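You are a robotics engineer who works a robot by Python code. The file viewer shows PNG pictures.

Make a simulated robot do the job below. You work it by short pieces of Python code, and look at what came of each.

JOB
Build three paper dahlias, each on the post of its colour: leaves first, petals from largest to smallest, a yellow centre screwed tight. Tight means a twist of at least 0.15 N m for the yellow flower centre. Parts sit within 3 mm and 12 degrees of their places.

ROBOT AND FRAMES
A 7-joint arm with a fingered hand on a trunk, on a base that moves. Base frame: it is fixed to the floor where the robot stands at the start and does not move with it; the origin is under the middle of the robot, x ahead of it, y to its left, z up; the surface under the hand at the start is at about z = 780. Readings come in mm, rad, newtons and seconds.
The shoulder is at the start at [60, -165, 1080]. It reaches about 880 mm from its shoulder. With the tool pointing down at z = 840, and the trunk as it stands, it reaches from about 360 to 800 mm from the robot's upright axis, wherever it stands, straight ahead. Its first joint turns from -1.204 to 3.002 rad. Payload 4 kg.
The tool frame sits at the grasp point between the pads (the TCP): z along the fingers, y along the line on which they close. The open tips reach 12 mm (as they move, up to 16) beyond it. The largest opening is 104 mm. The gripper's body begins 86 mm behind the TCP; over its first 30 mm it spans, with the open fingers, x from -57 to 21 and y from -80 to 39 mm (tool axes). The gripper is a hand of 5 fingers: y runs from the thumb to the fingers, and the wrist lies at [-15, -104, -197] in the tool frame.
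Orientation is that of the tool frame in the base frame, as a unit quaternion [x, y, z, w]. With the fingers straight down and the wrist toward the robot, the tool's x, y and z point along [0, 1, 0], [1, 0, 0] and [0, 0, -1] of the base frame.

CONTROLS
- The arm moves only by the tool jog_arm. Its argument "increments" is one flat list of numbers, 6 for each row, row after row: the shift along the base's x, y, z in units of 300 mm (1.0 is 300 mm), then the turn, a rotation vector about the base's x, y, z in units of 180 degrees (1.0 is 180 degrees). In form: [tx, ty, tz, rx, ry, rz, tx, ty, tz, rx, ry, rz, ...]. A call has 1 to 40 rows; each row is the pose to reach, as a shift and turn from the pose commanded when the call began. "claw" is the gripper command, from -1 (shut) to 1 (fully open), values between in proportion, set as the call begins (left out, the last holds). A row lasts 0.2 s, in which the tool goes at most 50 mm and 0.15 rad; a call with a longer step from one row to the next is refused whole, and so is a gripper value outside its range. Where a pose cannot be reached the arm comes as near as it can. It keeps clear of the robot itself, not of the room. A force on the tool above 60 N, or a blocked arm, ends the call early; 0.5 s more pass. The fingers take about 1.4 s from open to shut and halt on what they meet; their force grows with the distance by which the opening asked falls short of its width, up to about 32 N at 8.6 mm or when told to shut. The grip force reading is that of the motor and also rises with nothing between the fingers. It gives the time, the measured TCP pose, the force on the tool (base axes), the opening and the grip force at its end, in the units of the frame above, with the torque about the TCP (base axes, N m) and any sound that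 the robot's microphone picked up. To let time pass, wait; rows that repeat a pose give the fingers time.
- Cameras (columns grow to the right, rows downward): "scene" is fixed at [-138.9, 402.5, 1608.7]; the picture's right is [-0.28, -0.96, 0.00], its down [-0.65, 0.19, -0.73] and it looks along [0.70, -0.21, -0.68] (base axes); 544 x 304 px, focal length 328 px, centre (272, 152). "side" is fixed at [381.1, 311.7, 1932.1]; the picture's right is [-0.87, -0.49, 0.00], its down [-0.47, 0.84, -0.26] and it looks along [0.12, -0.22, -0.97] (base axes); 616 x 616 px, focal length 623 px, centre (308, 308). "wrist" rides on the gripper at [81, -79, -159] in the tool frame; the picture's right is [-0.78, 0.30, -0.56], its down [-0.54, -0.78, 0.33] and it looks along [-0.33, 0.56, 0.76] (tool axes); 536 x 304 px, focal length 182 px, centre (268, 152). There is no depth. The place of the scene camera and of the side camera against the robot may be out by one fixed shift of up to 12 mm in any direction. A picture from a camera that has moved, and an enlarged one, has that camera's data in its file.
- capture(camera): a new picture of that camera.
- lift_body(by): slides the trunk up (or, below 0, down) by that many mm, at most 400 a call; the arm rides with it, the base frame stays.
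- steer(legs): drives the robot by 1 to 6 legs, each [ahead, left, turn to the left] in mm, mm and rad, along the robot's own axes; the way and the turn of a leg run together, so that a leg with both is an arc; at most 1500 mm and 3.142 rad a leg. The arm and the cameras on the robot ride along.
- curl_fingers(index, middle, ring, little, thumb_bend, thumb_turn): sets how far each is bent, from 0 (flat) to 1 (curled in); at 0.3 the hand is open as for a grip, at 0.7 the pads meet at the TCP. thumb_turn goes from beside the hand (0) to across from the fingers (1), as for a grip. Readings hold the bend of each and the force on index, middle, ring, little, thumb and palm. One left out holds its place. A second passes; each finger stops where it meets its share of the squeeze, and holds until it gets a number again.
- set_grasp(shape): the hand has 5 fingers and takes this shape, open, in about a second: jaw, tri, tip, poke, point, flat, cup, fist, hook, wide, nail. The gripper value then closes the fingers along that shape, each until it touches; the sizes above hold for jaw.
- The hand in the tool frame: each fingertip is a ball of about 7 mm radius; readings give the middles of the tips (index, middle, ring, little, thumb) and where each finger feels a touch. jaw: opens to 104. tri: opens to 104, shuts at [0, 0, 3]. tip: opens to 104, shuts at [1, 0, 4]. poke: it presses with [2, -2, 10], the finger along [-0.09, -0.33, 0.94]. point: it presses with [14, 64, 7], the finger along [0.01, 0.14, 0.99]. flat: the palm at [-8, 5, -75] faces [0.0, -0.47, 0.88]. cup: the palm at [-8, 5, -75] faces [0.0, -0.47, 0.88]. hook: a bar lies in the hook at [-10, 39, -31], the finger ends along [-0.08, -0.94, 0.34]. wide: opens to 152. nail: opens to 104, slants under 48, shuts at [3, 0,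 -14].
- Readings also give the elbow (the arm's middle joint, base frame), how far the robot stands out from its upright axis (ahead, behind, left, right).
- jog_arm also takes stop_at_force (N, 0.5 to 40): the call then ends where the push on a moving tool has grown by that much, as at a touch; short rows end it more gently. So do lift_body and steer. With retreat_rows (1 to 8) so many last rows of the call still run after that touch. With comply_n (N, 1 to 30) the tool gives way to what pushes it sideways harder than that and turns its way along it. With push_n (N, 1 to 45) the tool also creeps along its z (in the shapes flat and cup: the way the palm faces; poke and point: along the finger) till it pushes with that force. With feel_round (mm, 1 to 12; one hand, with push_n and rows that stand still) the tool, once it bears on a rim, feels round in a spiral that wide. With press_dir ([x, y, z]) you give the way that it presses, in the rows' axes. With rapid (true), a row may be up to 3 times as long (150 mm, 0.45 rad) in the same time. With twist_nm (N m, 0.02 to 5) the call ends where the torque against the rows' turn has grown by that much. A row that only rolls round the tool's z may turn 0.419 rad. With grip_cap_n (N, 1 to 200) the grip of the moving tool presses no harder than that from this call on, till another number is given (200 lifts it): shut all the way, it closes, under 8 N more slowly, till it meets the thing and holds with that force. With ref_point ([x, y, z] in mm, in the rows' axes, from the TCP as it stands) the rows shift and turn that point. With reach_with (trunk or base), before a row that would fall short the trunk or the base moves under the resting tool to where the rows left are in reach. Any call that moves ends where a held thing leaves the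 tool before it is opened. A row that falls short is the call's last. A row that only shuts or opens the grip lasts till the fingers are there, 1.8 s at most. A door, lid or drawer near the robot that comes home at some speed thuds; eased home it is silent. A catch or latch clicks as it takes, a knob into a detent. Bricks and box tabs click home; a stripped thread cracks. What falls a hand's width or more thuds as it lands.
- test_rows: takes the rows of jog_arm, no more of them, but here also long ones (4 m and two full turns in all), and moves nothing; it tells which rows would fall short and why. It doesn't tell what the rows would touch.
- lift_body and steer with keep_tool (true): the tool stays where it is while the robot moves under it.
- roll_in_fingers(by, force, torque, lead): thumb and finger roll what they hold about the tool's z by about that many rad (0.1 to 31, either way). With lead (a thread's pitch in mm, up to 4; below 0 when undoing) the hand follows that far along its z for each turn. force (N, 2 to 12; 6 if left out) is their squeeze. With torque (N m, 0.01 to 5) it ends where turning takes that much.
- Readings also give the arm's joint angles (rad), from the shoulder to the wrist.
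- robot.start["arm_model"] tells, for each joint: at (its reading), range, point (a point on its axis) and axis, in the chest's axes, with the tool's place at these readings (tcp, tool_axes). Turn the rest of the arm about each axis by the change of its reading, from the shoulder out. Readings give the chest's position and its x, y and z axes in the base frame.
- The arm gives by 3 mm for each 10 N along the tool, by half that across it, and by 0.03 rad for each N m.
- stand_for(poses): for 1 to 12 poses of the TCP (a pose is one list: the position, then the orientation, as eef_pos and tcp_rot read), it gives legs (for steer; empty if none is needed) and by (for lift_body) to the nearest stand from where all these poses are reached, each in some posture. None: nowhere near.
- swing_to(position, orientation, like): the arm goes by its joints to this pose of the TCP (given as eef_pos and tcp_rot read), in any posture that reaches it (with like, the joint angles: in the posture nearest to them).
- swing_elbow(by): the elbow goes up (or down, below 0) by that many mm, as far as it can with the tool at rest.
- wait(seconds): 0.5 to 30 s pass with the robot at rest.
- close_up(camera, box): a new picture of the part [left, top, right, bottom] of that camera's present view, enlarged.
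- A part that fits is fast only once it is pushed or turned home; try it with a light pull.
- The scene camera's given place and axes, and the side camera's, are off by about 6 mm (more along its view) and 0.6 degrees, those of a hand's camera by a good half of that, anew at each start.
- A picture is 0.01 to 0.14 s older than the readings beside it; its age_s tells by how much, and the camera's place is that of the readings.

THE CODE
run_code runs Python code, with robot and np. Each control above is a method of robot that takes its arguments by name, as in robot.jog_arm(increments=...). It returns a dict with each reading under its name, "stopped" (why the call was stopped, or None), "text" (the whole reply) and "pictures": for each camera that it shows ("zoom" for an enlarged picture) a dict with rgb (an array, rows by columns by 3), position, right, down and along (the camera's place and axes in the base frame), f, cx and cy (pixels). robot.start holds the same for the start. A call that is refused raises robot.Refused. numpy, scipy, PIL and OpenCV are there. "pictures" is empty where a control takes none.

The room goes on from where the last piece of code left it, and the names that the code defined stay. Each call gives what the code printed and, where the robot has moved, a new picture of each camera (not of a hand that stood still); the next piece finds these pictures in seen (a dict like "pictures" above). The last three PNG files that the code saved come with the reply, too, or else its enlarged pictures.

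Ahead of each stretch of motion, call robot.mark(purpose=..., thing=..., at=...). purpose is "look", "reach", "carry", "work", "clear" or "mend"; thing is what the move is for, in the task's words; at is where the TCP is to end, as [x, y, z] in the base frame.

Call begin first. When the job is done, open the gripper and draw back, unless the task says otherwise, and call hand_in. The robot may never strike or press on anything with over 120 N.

Request:
begin()

```text
The code runs in /workdir/runs/start0.
clock: 0.0
eef_pos: [520.9, -2.0, 1042.5]
tcp_rot: [0.707, 0.708, 0.001, -0.001]
contact_force: [0.0, 0.1, -0.1]
torque: [-0.01, -0.05, 0.03]
width: 103.5
finger_force: 0.1
shape: jaw
bend: [0.3, 0.3, 0.3, 0.3, 0.3, 0.97]
finger forces: [0.0, 0.0, 0.0, 0.0, 0.0, 0.1]
fingertips: [[5.1, 57.2, 3.0], [-11.0, 58.5, 3.4], [-28.0, 59.8, -0.2], [-42.7, 56.7, -18.7], [-0.6, -59.0, 1.4]]
joint angles: [1.634, 0.471, -1.136, 1.899, -2.03, 1.85, -1.894]
elbow: [370.7, -304.6, 1107.1]
trunk travel left (down, up): [-575.0, 335.0]
robot x, y, heading: [1.1, -0.8, -0.0]
stands out: [598.0, 240.0, 240.0, 377.0]
chest position: [3.4, -2.4, 1080.3]
chest axes: [[1.0, 0.0, -0.0028], [0.0, 1.0, 0.0017], [0.0028, -0.0017, 1.0]]
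at 0 s; pictures: scene, wrist, side
```

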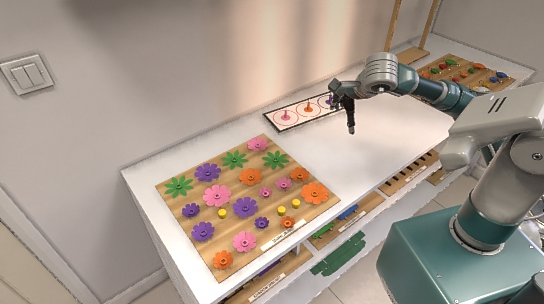

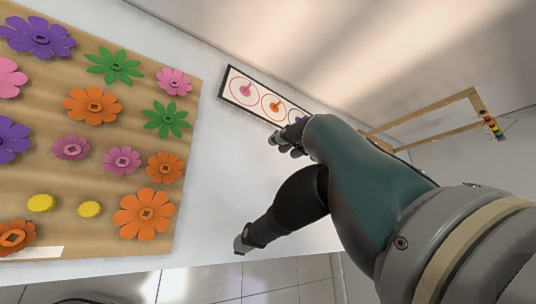

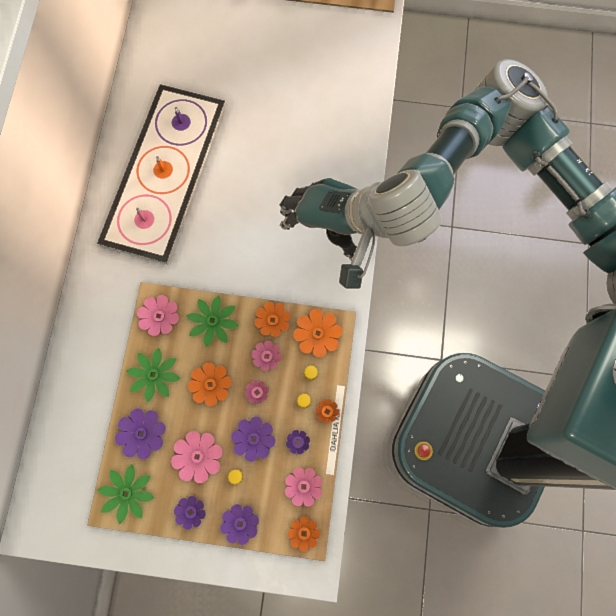

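```python
print(robot.start.keys())
print(robot.start['text'])
print(robot.start['arm_model'])
from PIL import Image
import cv2
def save(p,name,scale=1):
    a=p['rgb'] if isinstance(p,dict) else p
    im=Image.fromarray(a)
    if scale!=1: im=im.resize((int(im.width*scale),int(im.height*scale)),Image.LANCZOS)
    im.save(name)
r=robot.close_up(camera='side',box=[80,270,370,570])
print(r['text'])
z=r['pictures']['zoom']; print({k:(v if k!='rgb' else v.shape) for k,v in z.items()})
save(z,'a.png')
r=robot.close_up(camera='side',box=[80,70,280,270])
z=r['pictures']['zoom']; print({k:(v if k!='rgb' else v.shape) for k,v in z.items()})
save(z,'b.png')
r=robot.close_up(camera='scene',box=[255,80,355,140])
z=r['pictures']['zoom']; print({k:(v if k!='rgb' else v.shape) for k,v in z.items()})
save(z,'c.png')
```

```text
dict_keys(['stopped', 'text', 'clock', 'eef_pos', 'tcp_rot', 'contact_force', 'torque', 'width', 'finger_force', 'shape', 'bend', 'finger forces', 'fingertips', 'joint angles', 'elbow', 'trunk travel left (down, up)', 'robot x, y, heading', 'stands out', 'chest position', 'chest axes', 'pictures', 'arm_model'])
clock: 0.0
eef_pos: [520.9, -2.0, 1042.5]
tcp_rot: [0.707, 0.708, 0.001, -0.001]
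contact_force: [0.0, 0.1, -0.1]
torque: [-0.01, -0.05, 0.03]
width: 103.5
finger_force: 0.1
shape: jaw
bend: [0.3, 0.3, 0.3, 0.3, 0.3, 0.97]
finger forces: [0.0, 0.0, 0.0, 0.0, 0.0, 0.1]
fingertips: [[5.1, 57.2, 3.0], [-11.0, 58.5, 3.4], [-28.0, 59.8, -0.2], [-42.7, 56.7, -18.7], [-0.6, -59.0, 1.4]]
joint angles: [1.634, 0.471, -1.136, 1.899, -2.03, 1.85, -1.894]
elbow: [370.7, -304.6, 1107.1]
trunk travel left (down, up): [-575.0, 335.0]
robot x, y, heading: [1.1, -0.8, -0.0]
stands out: [598.0, 240.0, 240.0, 377.0]
chest position: [3.4, -2.4, 1080.3]
chest axes: [[1.0, 0.0, -0.0028], [0.0, 1.0, 0.0017], [0.0028, -0.0017, 1.0]]
{'at': [1.63345, 0.47089, -1.13691, 1.89892, -2.03017, 1.85005, -1.89438], 'range': [[-1.15192, 2.96706], [-0.40143, 2.56563], [-2.56563, 2.56563], [0.03491, 2.51327], [-2.86234, 2.86234], [-2.00713, 2.00713], [-3.00197, 3.00197]], 'point': [[57.0, -93.1, 0.2], [57.0, -163.1, 0.3], [147.7, -209.4, 6.4], [367.0, -301.2, 29.3], [394.1, -211.1, 74.5], [410.7, -12.6, 162.0], [444.0, -12.7, 118.3]], 'axis': [[0.0, -1.0, 0.0017], [0.0654, -0.0017, -0.9979], [0.8893, -0.4535, 0.0591], [-0.2496, -0.3731, 0.8936], [0.0761, 0.9124, 0.4022], [-0.7546, 0.3164, -0.5748], [0.6055, -0.0018, -0.7959]], 'slides': [False, False, False, False, False, False, False], 'tcp': [516.0, 2.0, -34.8], 'tool_axes': [[-0.0001, 1.0, -0.0024], [1.0, 0.0002, 0.0046], [0.0046, -0.0024, -1.0]]}
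2.05 times; it has an f, cx and cy of its own
{'position': array([ 381.1,  311.7, 1932.1]), 'right': array([-0.8728, -0.4881,  0.    ]), 'down': array([-0.472 ,  0.8439, -0.255 ]), 'along': array([ 0.1245, -0.2226, -0.9669]), 'f': 1279.9, 'cx': 478.4, 'cy': 78.0, 'age_s': 0.081, 'rgb': (616, 616, 3)}
{'position': array([ 381.1,  311.7, 1932.1]), 'right': array([-0.8728, -0.4881,  0.    ]), 'down': array([-0.472 ,  0.8439, -0.255 ]), 'along': array([ 0.1245, -0.2226, -0.9669]), 'f': 1919.8, 'cx': 702.2, 'cy': 733.0, 'age_s': 0.081, 'rgb': (616, 616, 3)}
{'position': array([-138.9,  402.5, 1608.7]), 'right': array([-0.2808, -0.9598,  0.    ]), 'down': array([-0.653 ,  0.1911, -0.7329]), 'along': array([ 0.7034, -0.2058, -0.6804]), 'f': 1664.1, 'cx': 104.8, 'cy': 364.8, 'age_s': 0.093, 'rgb': (304, 544, 3)}
at 0 s; pictures: a.png, b.png, c.png
```

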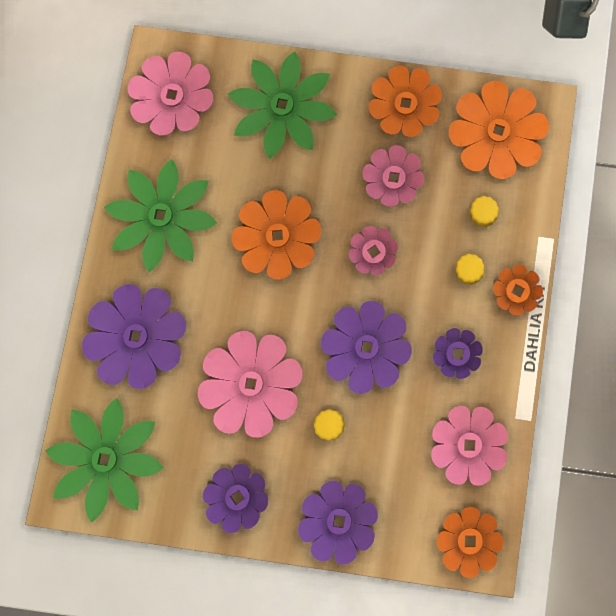

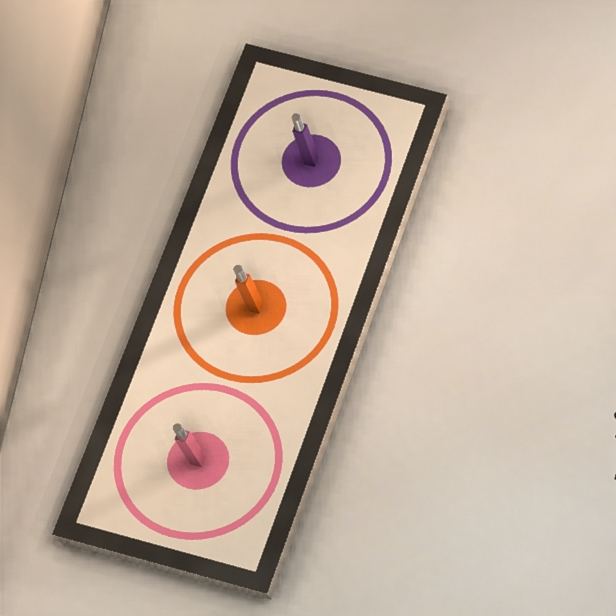

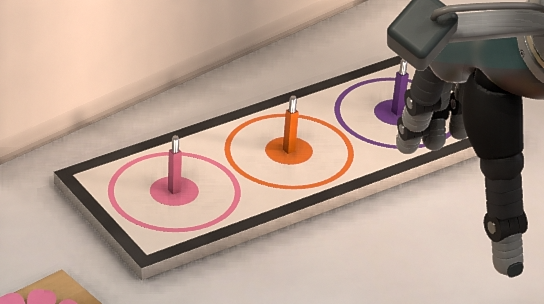

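```python
def zoom(cam,box):
    return robot.close_up(camera=cam,box=[float(b) for b in box])['pictures']['zoom']
z=zoom('scene',[270,95,330,130]); save(z,'a.png',2)
z=zoom('scene',[225,165,335,230]); save(z,'b.png',2)
z=zoom('wrist',[0,130,200,260]); save(z,'c.png',2)
```

```text
at 0 s; pictures: a.png, b.png, c.png
```

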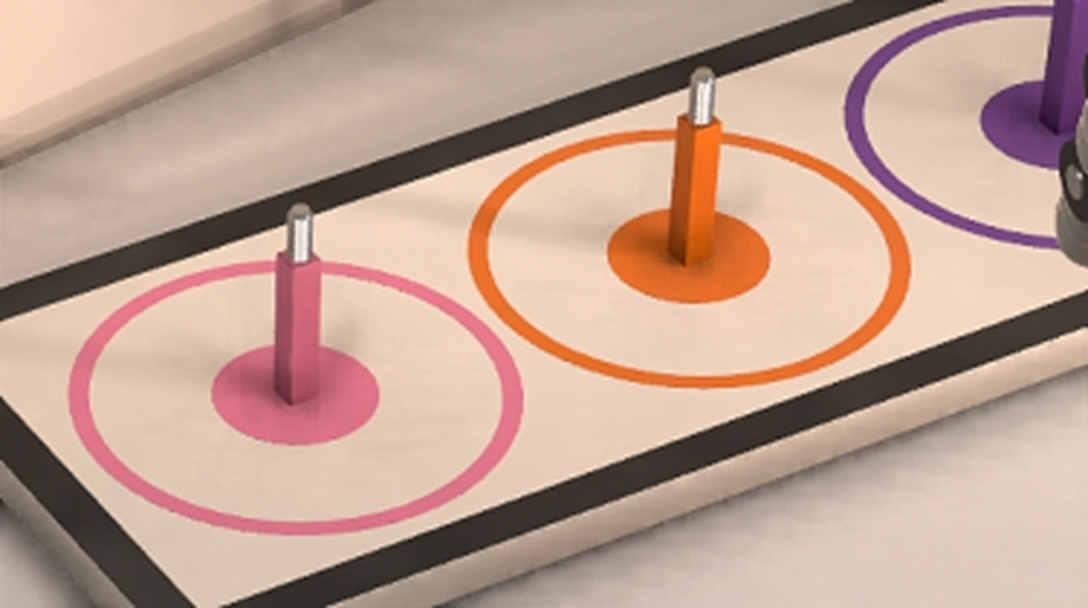

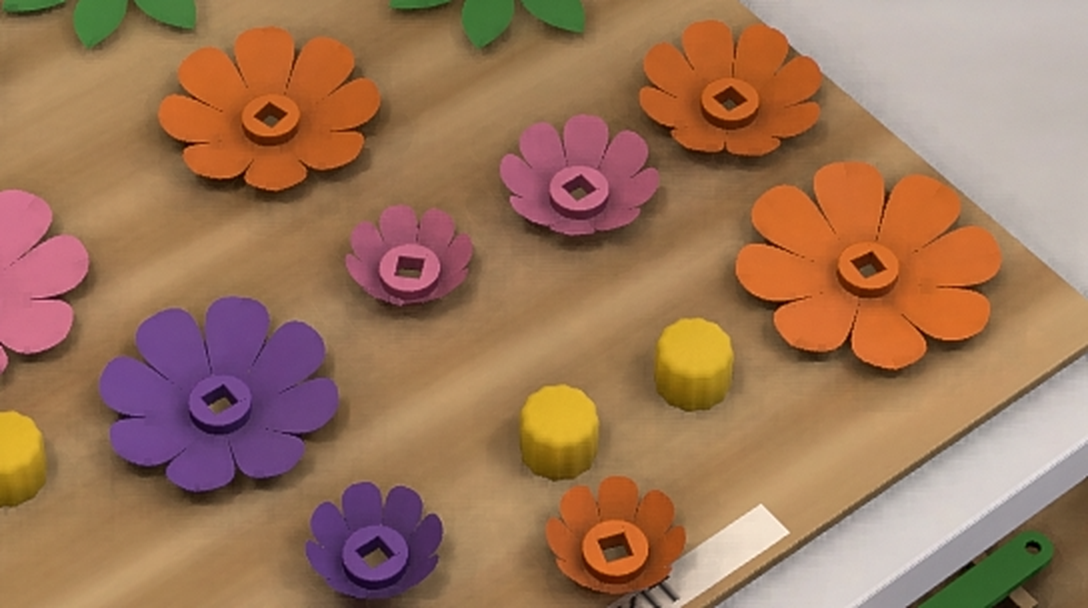

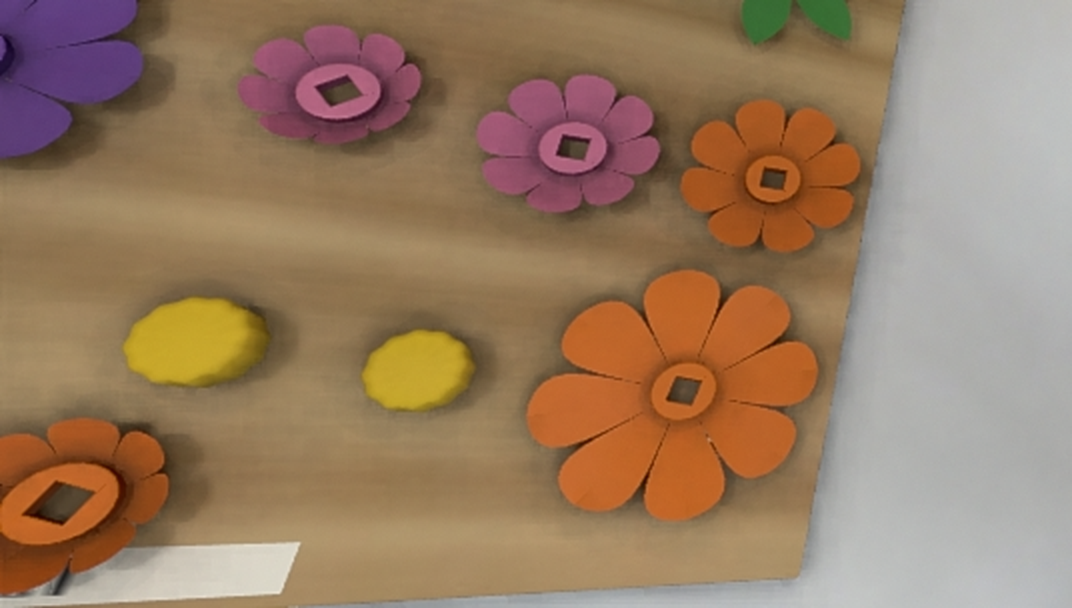

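```python
from scipy.spatial.transform import Rotation as Rot
import scipy.optimize as so
np.set_printoptions(precision=2,suppress=True,linewidth=160)
def ray(p,u,v):
    d=p['along']+p['right']*(u-p['cx'])/p['f']+p['down']*(v-p['cy'])/p['f']
    return np.array(p['position'],float),d/np.linalg.norm(d)
def onz(p,u,v,z):
    o,d=ray(p,u,v); return o+d*(z-o[2])/d[2]
def proj(p,X):
    X=np.asarray(X,float)-p['position']
    w=X@p['along']
    return np.stack([p['cx']+p['f']*(X@p['right'])/w,p['cy']+p['f']*(X@p['down'])/w],-1)
def tri(rays):
    A=np.zeros((3,3));b=np.zeros(3)
    for o,d in rays:
        M=np.eye(3)-np.outer(d,d);A+=M;b+=M@o
    X=np.linalg.solve(A,b)
    return X,[np.linalg.norm(np.cross(X-o,d)) for o,d in rays]
S0=robot.start['pictures']
for k,p in S0.items(): print(k,{a:b for a,b in p.items() if a!='rgb'})
zs=zoom('side',[80,270,370,570])
px={'P3':(172,94),'G1':(282,103),'O3':(405,102),'O1':(498,129),'P4':(393,176),'G2':(160,214),'O2':(277,235),'P5':(373,250),'Y1':(484,209),'Y2':(469,267),'O5':(517,290),
'V1':(135,336),'P1':(250,383),'V2':(366,346),'V5':(458,353),'Y3':(328,424),'P2':(469,444),'G3':(103,459),'V4':(237,497),'V3':(338,521),'O4':(470,541)}
P0={k:onz(zs,*v,790) for k,v in px.items()}
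for k,v in P0.items(): print(k,v)
def zoom_at(cam,X,half,base=None):
    p=base or S0[cam]
    u,v=proj(p,X)
    H,W=p['rgb'].shape[:2]
    hw=half; hh=half*H/W
    return zoom(cam,[u-hw,v-hh,u+hw,v+hh])
ZS={k:zoom_at('side',v,36) for k,v in P0.items()}
print(ZS['P1']['f'],ZS['P1']['rgb'].shape)
def mosaic(imgs,cols,size=None):
    imgs=[cv2.resize(i,size,interpolation=cv2.INTER_AREA) if size else i for i in imgs]
    h,w=imgs[0].shape[:2]
    rows=(len(imgs)+cols-1)//cols
    M=np.zeros((rows*h,cols*w,3),np.uint8)
    for i,im in enumerate(imgs): M[(i//cols)*h:(i//cols+1)*h,(i%cols)*w:(i%cols+1)*w]=im
    return M
def lab(im,t):
    im=np.ascontiguousarray(im).copy(); cv2.putText(im,t,(5,25),cv2.FONT_HERSHEY_SIMPLEX,0.8,(255,255,255),2); return im
ks=sorted(P0)
save(mosaic([lab(cv2.resize(ZS[k]['rgb'],(260,260),interpolation=cv2.INTER_AREA),k) for k in ks],6),'a.png')
```

```text
scene {'position': array([-138.9,  402.5, 1608.7]), 'right': array([-0.28, -0.96,  0.  ]), 'down': array([-0.65,  0.19, -0.73]), 'along': array([ 0.7 , -0.21, -0.68]), 'f': 328.4, 'cx': 272.0, 'cy': 152.0, 'age_s': 0.093}
wrist {'position': array([ 445.4,   79.6, 1201.4]), 'right': array([ 0.3 , -0.78,  0.56]), 'down': array([-0.78, -0.54, -0.33]), 'along': array([ 0.56, -0.33, -0.76]), 'f': 182.4, 'cx': 268.0, 'cy': 152.0, 'age_s': 0.024}
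side {'position': array([ 381.1,  311.7, 1932.1]), 'right': array([-0.87, -0.49,  0.  ]), 'down': array([-0.47,  0.84, -0.26]), 'along': array([ 0.12, -0.22, -0.97]), 'f': 623.3, 'cx': 308.0, 'cy': 308.0, 'age_s': 0.081}
P3 [766.72 199.62 790.  ]
G1 [673.96 157.5  790.  ]
O3 [575.86 101.56 790.  ]
O1 [489.02  82.07 790.  ]
P4 [550.83 166.49 790.  ]
G2 [716.   298.48 790.  ]
O2 [614.45 263.33 790.  ]
P5 [532.76 232.99 790.  ]
Y1 [464.34 152.56 790.  ]
Y2 [450.69 204.38 790.  ]
O5 [403.73 201.31 790.  ]
V1 [676.67 399.71 790.  ]
P1 [567.56 384.61 790.  ]
V2 [495.63 308.31 790.  ]
V5 [422.46 274.25 790.  ]
Y3 [490.77 381.04 790.  ]
P2 [376.64 336.2  790.  ]
G3 [643.94 499.83 790.  ]
V4 [527.45 470.15 790.  ]
V3 [442.66 444.87 790.  ]
O4 [337.41 404.31 790.  ]
5332.7 (616, 616, 3)
at 0 s; pictures: a.png
```

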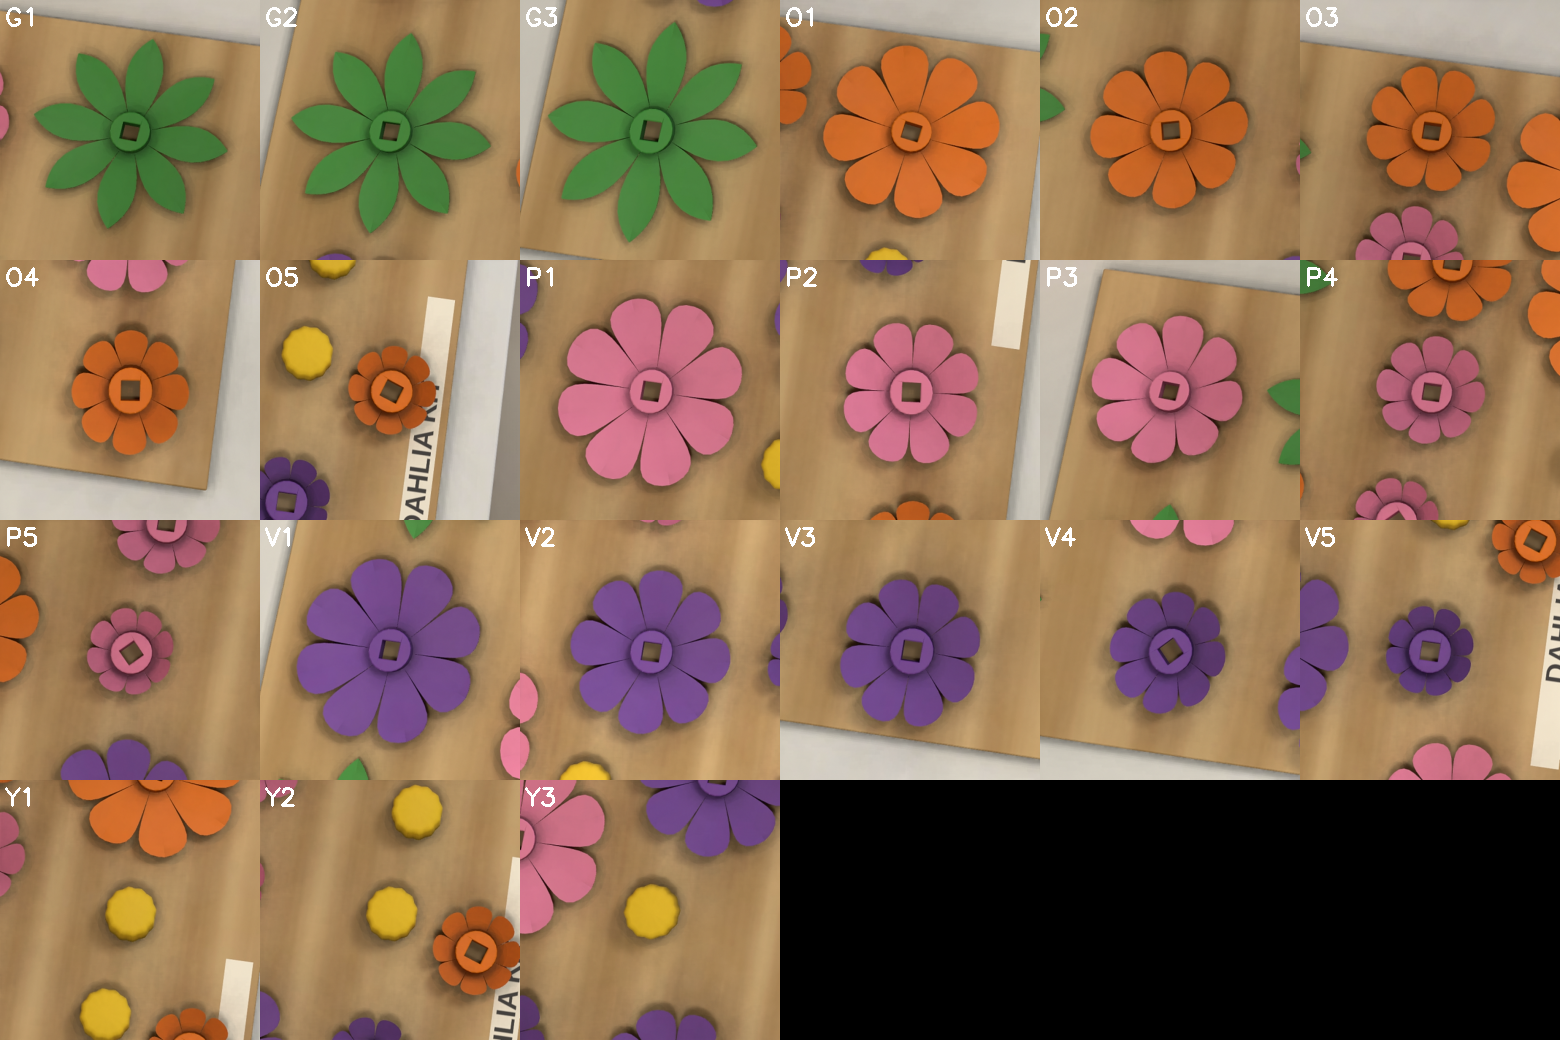

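```python
def rect(p,C,half,res,z=None):
    # top view: image right = -y, image up = +x  (as robot sees it)
    n=int(2*half/res)
    g=(np.arange(n)+0.5)*res-half
    xx=C[0]-g[:,None]+0*g[None,:]; yy=C[1]-g[None,:]+0*g[:,None]
    X=np.stack([xx,yy,np.full_like(xx,C[2] if z is None else z)],-1)
    uv=proj(p,X).astype(np.float32)
    return cv2.remap(p['rgb'],uv[...,0]-0.5,uv[...,1]-0.5,cv2.INTER_CUBIC)
ims=[]
for k in ks:
    im=rect(ZS[k],P0[k],55,110/260)
    for r in (20,30,40,50): cv2.circle(im,(130,130),int(r*260/110),(255,255,255),1)
    ims.append(lab(im,k))
save(mosaic(ims,6),'a.png')
save(mosaic([lab(rect(ZS[k],P0[k],16,32/260),k) for k in ks],6),'b.png')
```

```text
at 0 s; pictures: a.png, b.png
```

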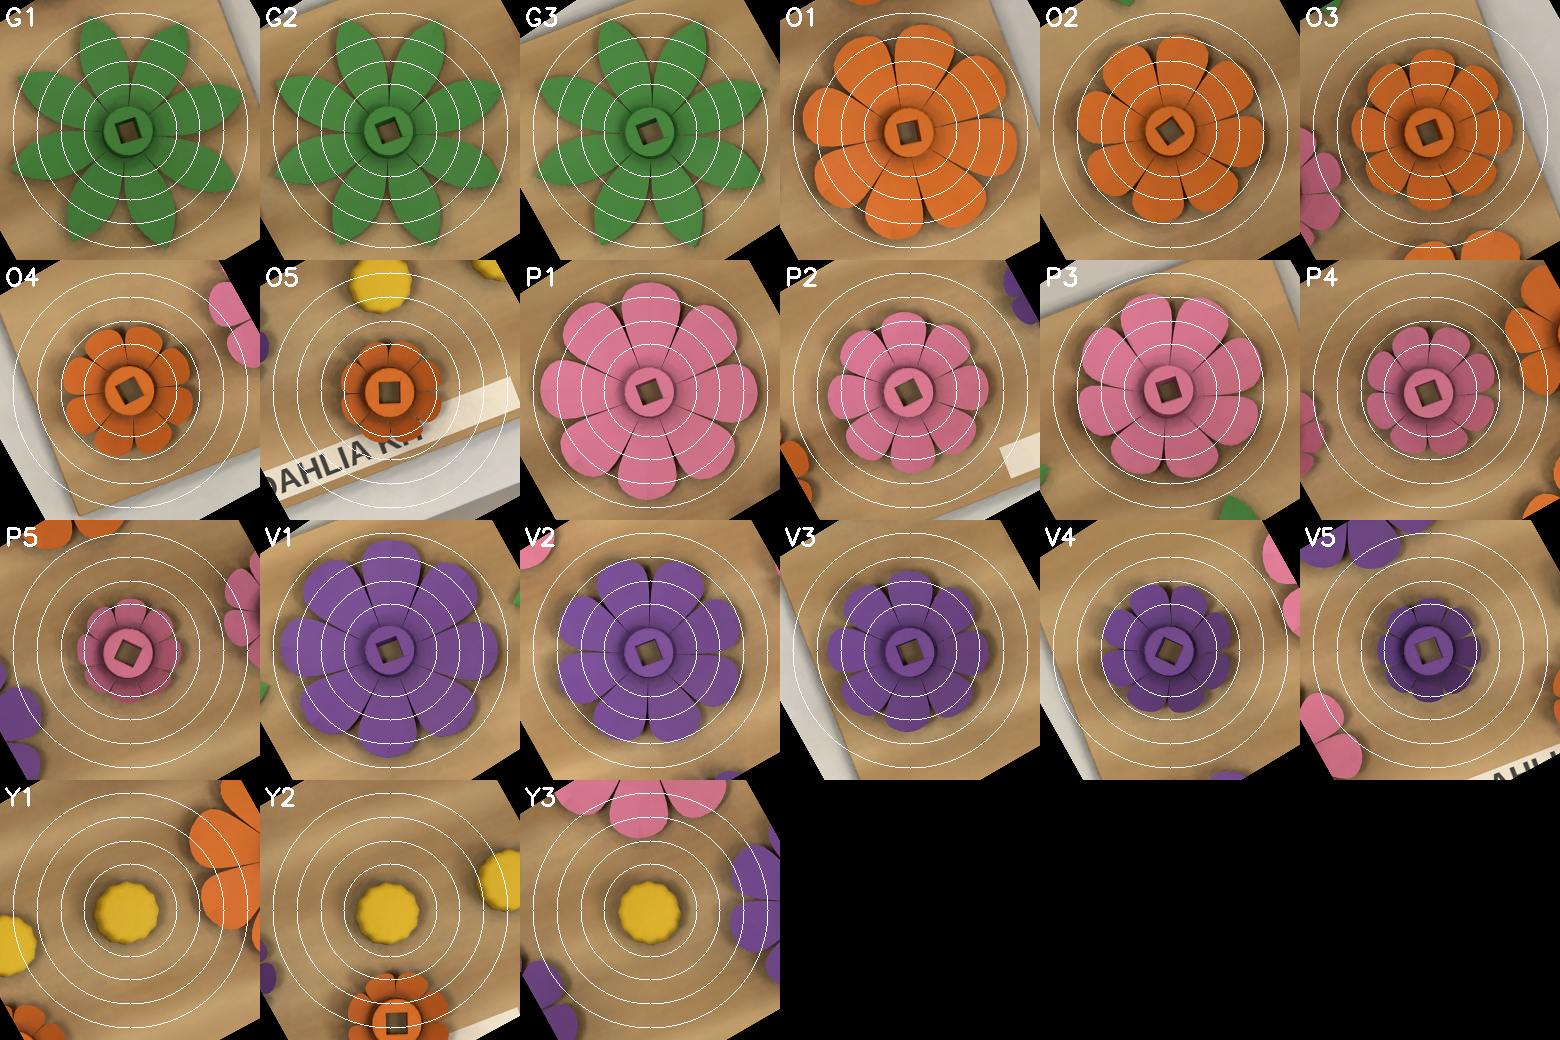

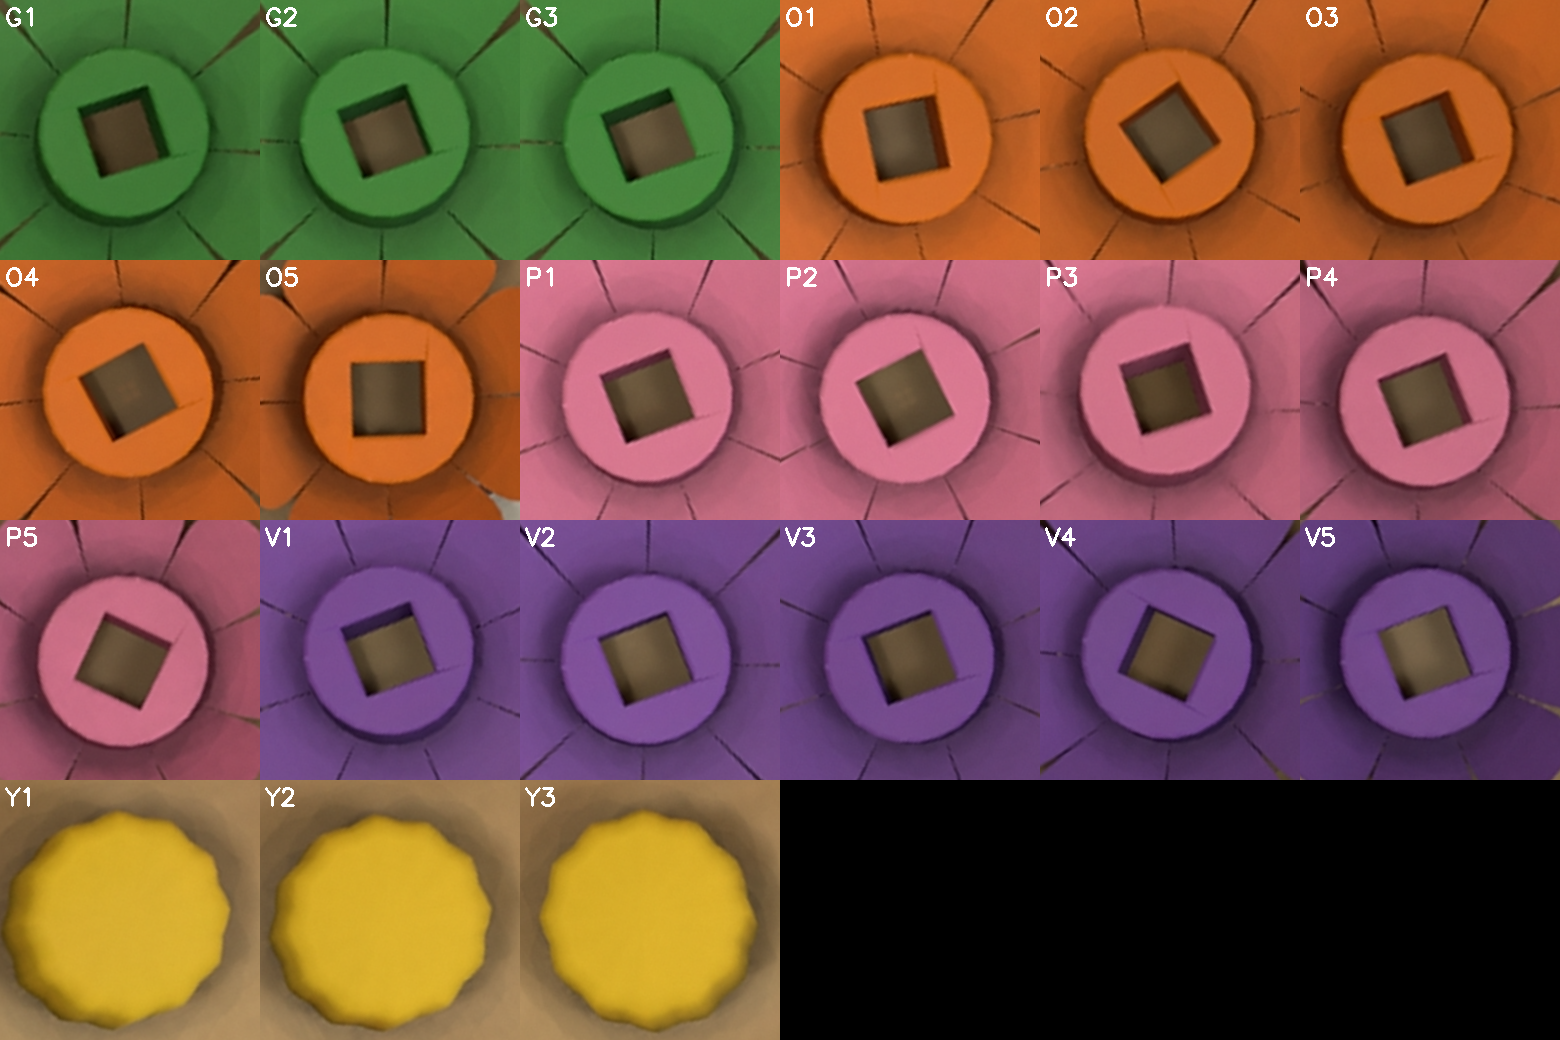

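```python
for D in (P0,ZS):
    D['P2'],D['P3']=D['P3'],D['P2']
from scipy.ndimage import map_coordinates, gaussian_filter
def samp(img,uv):
    return np.stack([map_coordinates(img[...,c],[uv[...,1]-0.5,uv[...,0]-0.5],order=1,mode='nearest') for c in range(3)],-1)
def sq_pts(cx,cy,a,s,n=9,fr=0.8):
    t=np.linspace(-fr,fr,n)*s/2
    P=[];N=[]
    for k in range(4):
        nn=np.array([np.cos(a+k*np.pi/2),np.sin(a+k*np.pi/2)]);tt=np.array([-nn[1],nn[0]])
        P.append(np.array([cx,cy])+nn*s/2+t[:,None]*tt);N.append(np.tile(nn,(n,1)))
    return np.concatenate(P),np.concatenate(N)
def fit_hole(p,C,z=None,a0=None,search=3.0,s0=9.2,d=0.3):
    z=C[2] if z is None else z
    img=gaussian_filter(p['rgb'].astype(float),(0.8,0.8,0))
    def S(P): return samp(img,proj(p,np.c_[P,np.full(len(P),z)]))
    def score(q):
        P,N=sq_pts(*q)
        o=S(P+N*d);i=S(P-N*d);o2=S(P+N*1.2)
        ref=np.median(o2,0)
        return np.mean(np.sqrt(np.linalg.norm(i-ref,axis=1)+3)-np.sqrt(np.linalg.norm(o-ref,axis=1)+3))
    def coarse(q):
        P,N=sq_pts(*q,n=5)
        o=S(P+N*0.9);i=S(P-N*0.9);ref=np.median(o,0)
        return np.mean(np.sqrt(np.linalg.norm(i-ref,axis=1)+3)-np.sqrt(np.linalg.norm(o-ref,axis=1)+3))
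    g=np.arange(-search,search+.01,1.0)
    As=np.radians(np.arange(0,90,10)) if a0 is None else [a0]
    best=max(((coarse((C[0]+x,C[1]+y,a,s0)),(C[0]+x,C[1]+y,a,s0)) for x in g for y in g for a in As))[1]
    q=np.array(best)
    for f in (coarse,score):
        sim=np.vstack([q,q+np.diag([.4,.4,.08,.3])])
        r=so.minimize(lambda q:-f(q),q,method='Nelder-Mead',options=dict(initial_simplex=sim,xatol=1e-3,fatol=1e-4))
        q=r.x
    q[2]=(q[2]+np.pi/4)%(np.pi/2)-np.pi/4
    return q,-r.fun
HS={}
pk=[k for k in ks if k[0]!='Y']
for k in pk:
    q,s=fit_hole(ZS[k],P0[k],search=2)
    HS[k]=q; print(k,q[:2],round(np.degrees(q[2]),1),round(q[3],2),round(s,2))
ZC={k:zoom_at('scene',v,40) for k,v in P0.items()}
save(mosaic([lab(rect(ZC[k],P0[k],45,90/260),k) for k in ks],6),'a.png')
```

```text
G1 [673.69 158.22] 17.8 9.45 5.6
G2 [715.76 299.1 ] 20.4 9.48 5.59
G3 [643.21 499.95] 20.6 9.47 5.45
O1 [487.95  82.49] 11.7 9.47 6.89
O2 [614.04 263.28] 35.1 9.47 6.89
O3 [574.79 101.85] 20.8 9.45 6.49
O4 [337.12 404.52] 27.8 9.45 6.7
O5 [402.62 201.46] 1.3 9.41 7.06
P1 [566.76 384.9 ] 20.5 9.43 8.46
P2 [766.79 200.16] 17.9 9.42 8.1
P3 [375.57 336.8 ] 26.6 9.42 8.07
P4 [549.48 167.09] 21.2 9.43 7.81
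P5 [531.34 233.8 ] -25.6 9.41 7.78
V1 [676.72 399.85] 20.3 9.51 6.0
V2 [494.52 308.74] 20.6 9.53 6.51
V3 [441.71 444.87] 20.5 9.53 6.26
V4 [526.92 470.46] -24.9 9.57 6.38
V5 [422.09 274.75] 20.3 9.59 5.5
at 0 s; pictures: a.png
```

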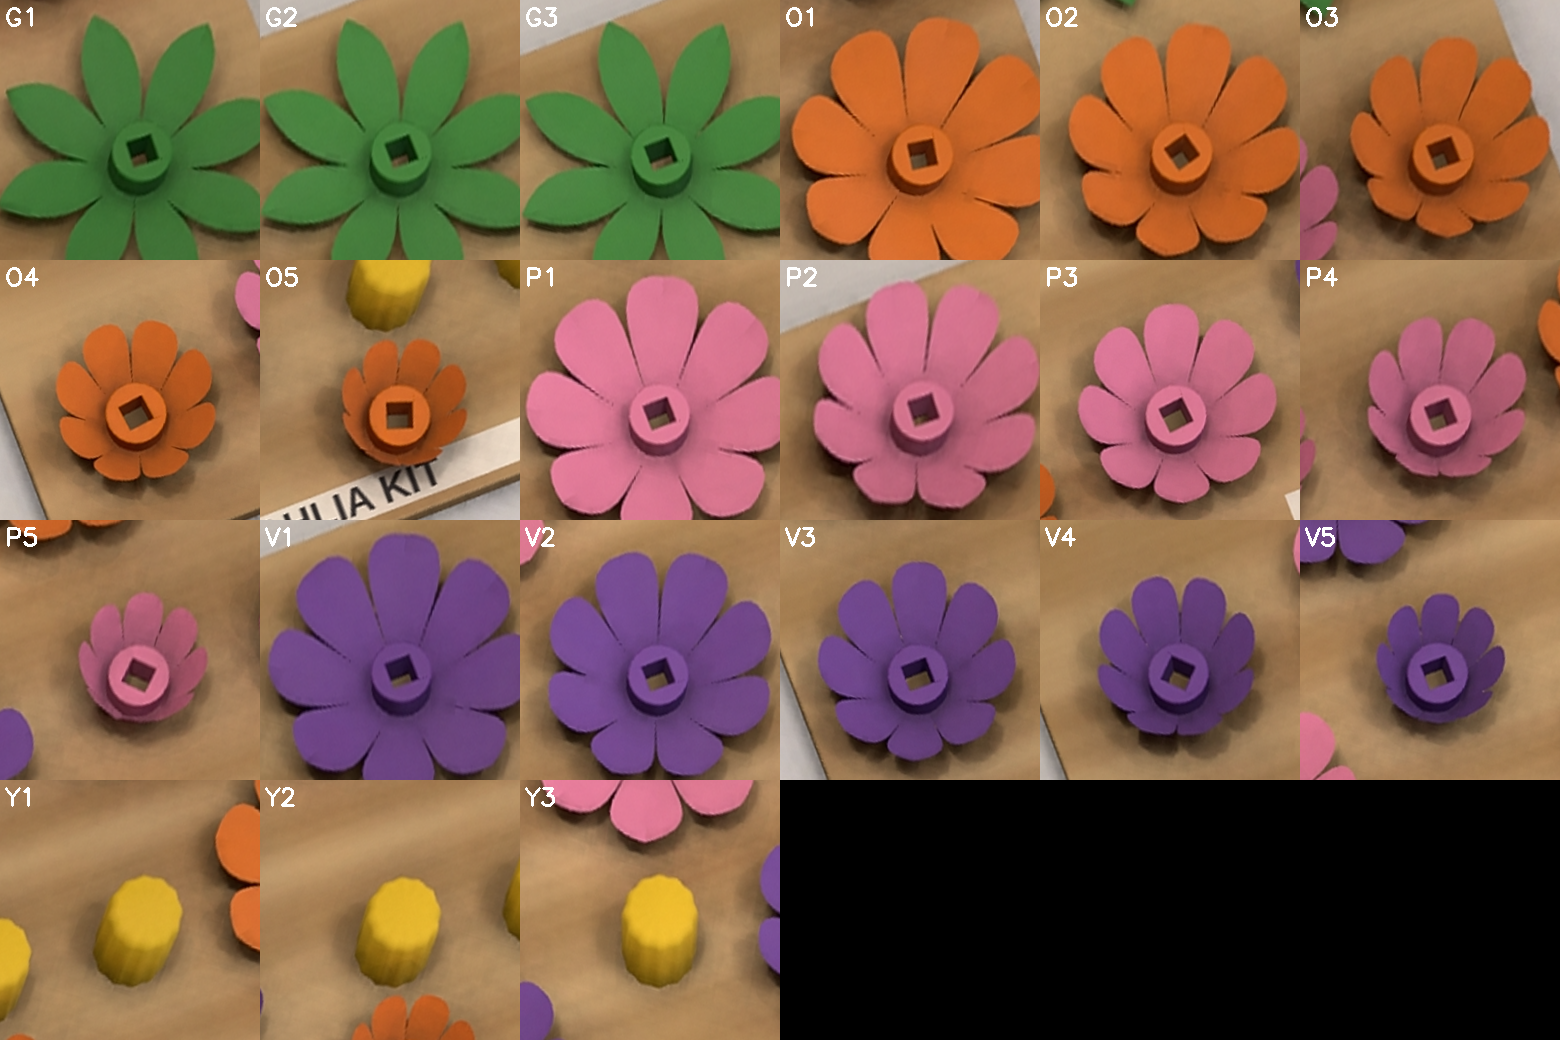

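```python
HC={}
for k in pk:
    C=np.array([HS[k][0]-7.5,HS[k][1]-4,790])
    q,s=fit_hole(ZC[k],C,a0=HS[k][2],search=3)
    HC[k]=q; print(k,q[:2]-HS[k][:2],round(np.degrees(q[2]),1),round(q[3],2),round(s,2))
wk=['P2','G1','O3','O1','P4','O2','P5','G2','V1','O5']
ZW={}
for k in wk:
    u,v=proj(S0['wrist'],P0[k]); print(k,u,v)
    u=np.clip(u,45,536-45); v=np.clip(v,26,304-26)
    ZW[k]=zoom('wrist',[u-44.6,v-25.3,u+44.6,v+25.3])
save(mosaic([lab(rect(ZW[k],P0[k],45,90/260),k) for k in wk],5),'a.png')
posts0={'V':onz(S0['side'],181,122,790),'O':onz(S0['side'],163,170,790),'P':onz(S0['side'],144,219,790)}
print(posts0)
ZPS={k:zoom_at('side',v,32) for k,v in posts0.items()}
ZPC={k:zoom_at('scene',v+[0,0,20],36) for k,v in posts0.items()}
save(mosaic([ZPS[k]['rgb'] for k in 'POV'],3),'b.png')
save(mosaic([ZPC[k]['rgb'] for k in 'POV'],3),'c.png')
```

```text
G1 [-6.84 -4.89] 18.0 9.71 2.72
G2 [-7.19 -4.62] 20.5 9.91 2.8
G3 [-7.72 -3.92] 21.7 9.9 3.05
O1 [-7.33 -4.78] 11.9 9.73 3.78
O2 [-7.15 -4.17] 35.4 9.8 3.49
O3 [-6.92 -4.96] 19.8 9.79 3.27
O4 [-7.62 -2.29] 28.0 9.58 4.65
O5 [-7.64 -3.44] 1.5 9.76 4.22
P1 [-7.34 -3.58] 22.6 9.7 4.54
P2 [-7.08 -5.1 ] 20.0 9.63 3.46
P3 [-7.51 -2.66] 27.0 9.67 5.27
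P4 [-7.16 -4.38] 21.7 9.83 3.94
P5 [-7.4  -3.87] -25.9 9.8 4.3
V1 [-7.49 -4.1 ] 19.6 9.96 2.91
V2 [-7.45 -3.31] 19.1 9.82 3.56
V3 [-7.45 -2.76] 20.2 9.78 3.74
V4 [-7.43 -3.19] -24.3 9.91 3.45
V5 [-7.47 -3.14] 20.9 9.82 3.63
P2 176.56633453906454 80.57099248362874
G1 170.5433496034692 115.72523579865798
O3 168.18025351727232 163.41866804723568
O1 150.016535568392 207.00946237670775
P4 127.08655331320429 156.44678448506977
O2 98.70614518250113 103.04766591089353
P5 79.05266154602987 144.24291451423417
G2 119.43222254063653 63.069762863837624
V1 45.70608376359877 35.4478084147066
O5 22.70886020697742 227.94031285636822
{'V': array([ 949.31, -169.06,  790.  ]), 'O': array([923.08, -59.48, 790.  ]), 'P': array([898.51,  48.21, 790.  ])}
at 0 s; pictures: a.png, b.png, c.png
```

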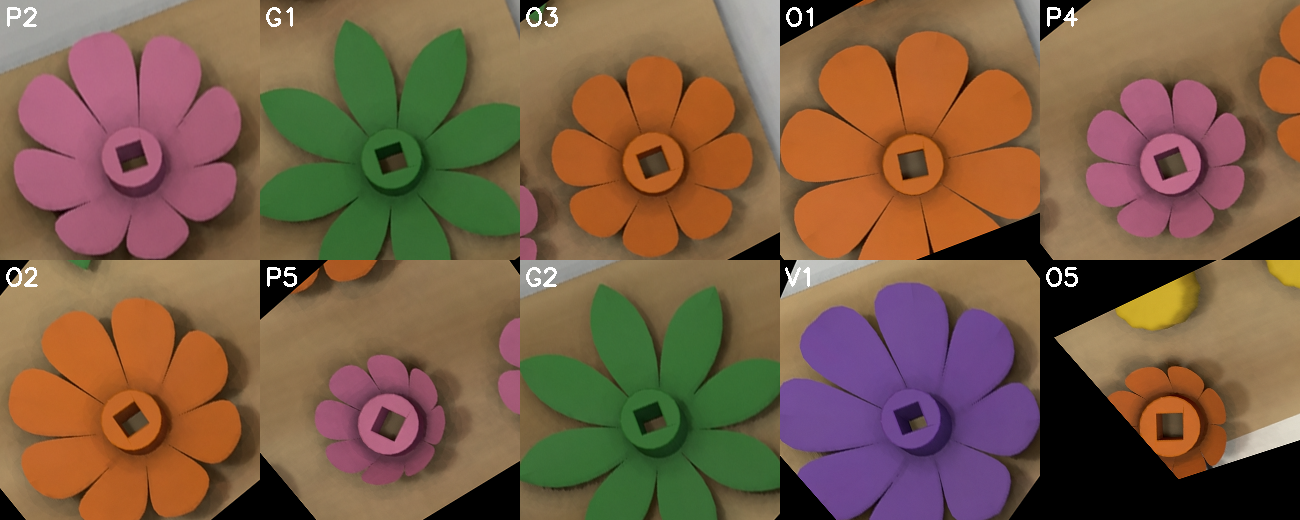

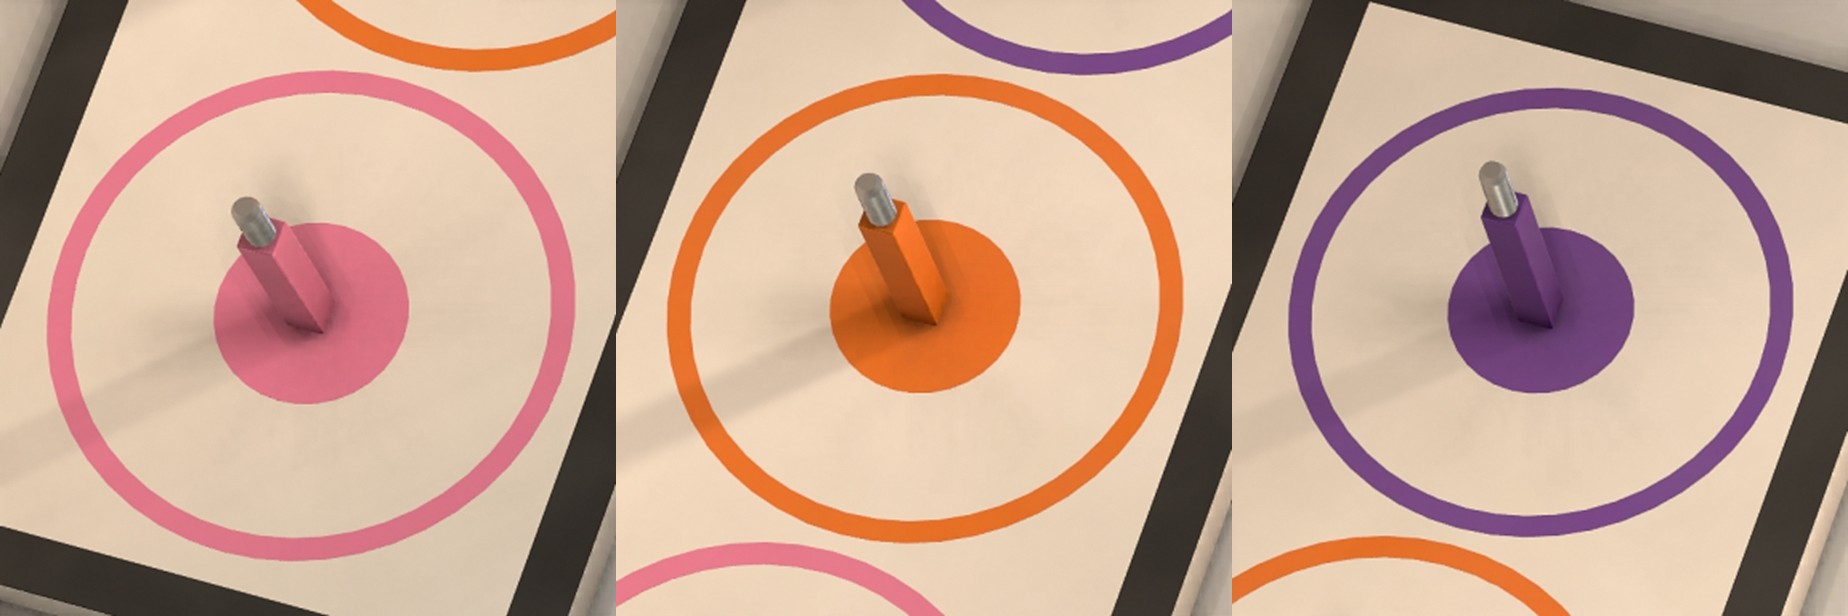

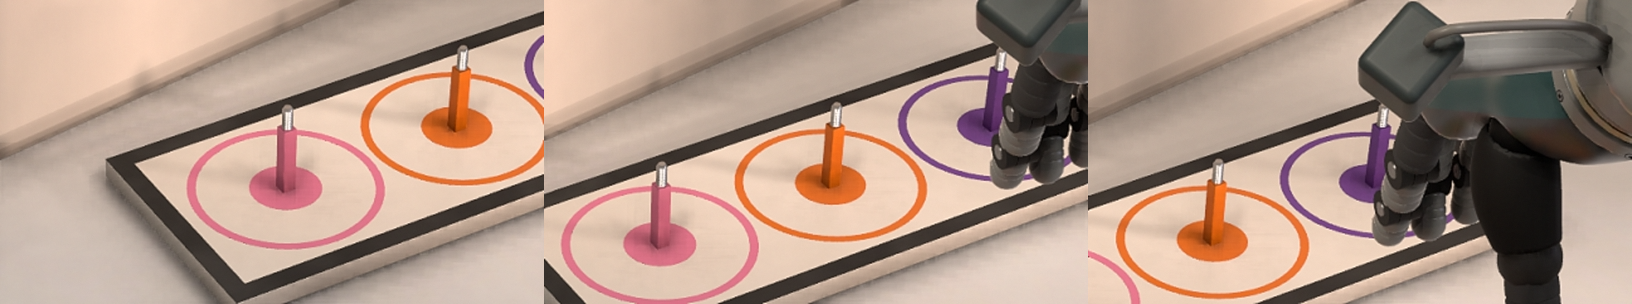

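```python
HW={}
for k in wk:
    C=np.array([HS[k][0]-9.5,HS[k][1]-1.5,790])
    q,s=fit_hole(ZW[k],C,a0=HS[k][2],search=4)
    HW[k]=q; print(k,q[:2]-HS[k][:2],round(np.degrees(q[2]),1),round(q[3],2),round(s,2))
for uv in [(403,0),(370,300),(337,601),(0,553),(131,0)]:
    print(uv,onz(S0['side'],*uv,780))
# circles on the mat
def fit_circle(p,C,R,z,d=0.5,search=2,ang=None):
    img=gaussian_filter(p['rgb'].astype(float),(0.8,0.8,0))
    th=np.radians(np.arange(0,360,5)) if ang is None else np.radians(ang)
    N=np.c_[np.cos(th),np.sin(th)]
    def S(P): return samp(img,proj(p,np.c_[P,np.full(len(P),z)]))
    def sc(q,d):
        P=q[:2]+N*q[2]
        return np.mean(np.sqrt(np.linalg.norm(S(P+N*d)-S(P-N*d),axis=1)+3))
    g=np.arange(-search,search+.01,1.0)
    q=np.array(max((sc(np.array([C[0]+x,C[1]+y,R]),1.0),(C[0]+x,C[1]+y,R)) for x in g for y in g)[1])
    for dd in (1.0,d):
        r=so.minimize(lambda q:-sc(q,dd),q,method='Nelder-Mead',options=dict(initial_simplex=np.vstack([q,q+np.diag([.4,.4,.3])]),xatol=1e-3,fatol=1e-4));q=r.x
    return q,-r.fun
CS={};CC={};CW={};ZPW={}
for k in 'POV':
    CS[k],s=fit_circle(ZPS[k],posts0[k],20,790,search=4); print(k,'side',CS[k],s)
    CC[k],s=fit_circle(ZPC[k],CS[k][:2]+[-7,-6],20,790,search=8); print(k,'scene',CC[k],s)
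    ZPW[k]=zoom_at('wrist',posts0[k]+[0,0,20],44.6)
    if k!='V': CW[k],s=fit_circle(ZPW[k],CS[k][:2]+[-10,0],20,790,search=10); print(k,'wrist',CW[k],s)
save(ZPW['O'],'a.png',2)
zh=zoom('side',[260,160,400,300]); save(zh,'b.png')
zh2=zoom('scene',[310,75,410,140]); save(zh2,'c.png',2)
```

```text
P2 [-9.24 -1.15] 17.8 9.59 4.85
G1 [-9.56 -1.15] 17.4 9.6 3.79
O3 [-10.17  -1.44] 20.7 9.61 5.12
O1 [-10.9   -1.48] 11.4 9.62 5.98
P4 [-10.28  -0.78] 21.2 9.54 6.74
O2 [-9.87 -0.33] 34.7 9.55 5.76
P5 [-10.37  -0.22] -25.2 9.47 6.85
G2 [-9.57 -0.61] 21.1 9.55 3.81
V1 [-9.9  -0.31] 21.1 9.53 4.92
O5 [-11.59  -0.12] 1.3 9.43 7.17
(403, 0) [ 688.97 -666.55  780.  ]
(370, 300) [433.4  -25.44 780.  ]
(337, 601) [234.82 472.19 780.  ]
(0, 553) [780.84 689.89 780.  ]
(131, 0) [1210.81 -374.72  780.  ]
P side [897.2   48.86  19.93] 9.491905156634147
P scene [891.3   42.12  20.02] 6.936296816865696
P wrist [889.12  46.66  20.02] 7.215423815969205
O side [922.98 -59.9   19.91] 12.09841734340707
O scene [918.01 -67.7   19.93] 8.558241498704152
O wrist [915.61 -63.29  19.98] 8.254041776498845
V side [ 948.76 -168.65   19.91] 12.374418529070633
V scene [ 944.4  -176.27   18.82] 6.108275361017086
at 0 s; pictures: a.png, b.png, c.png
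```

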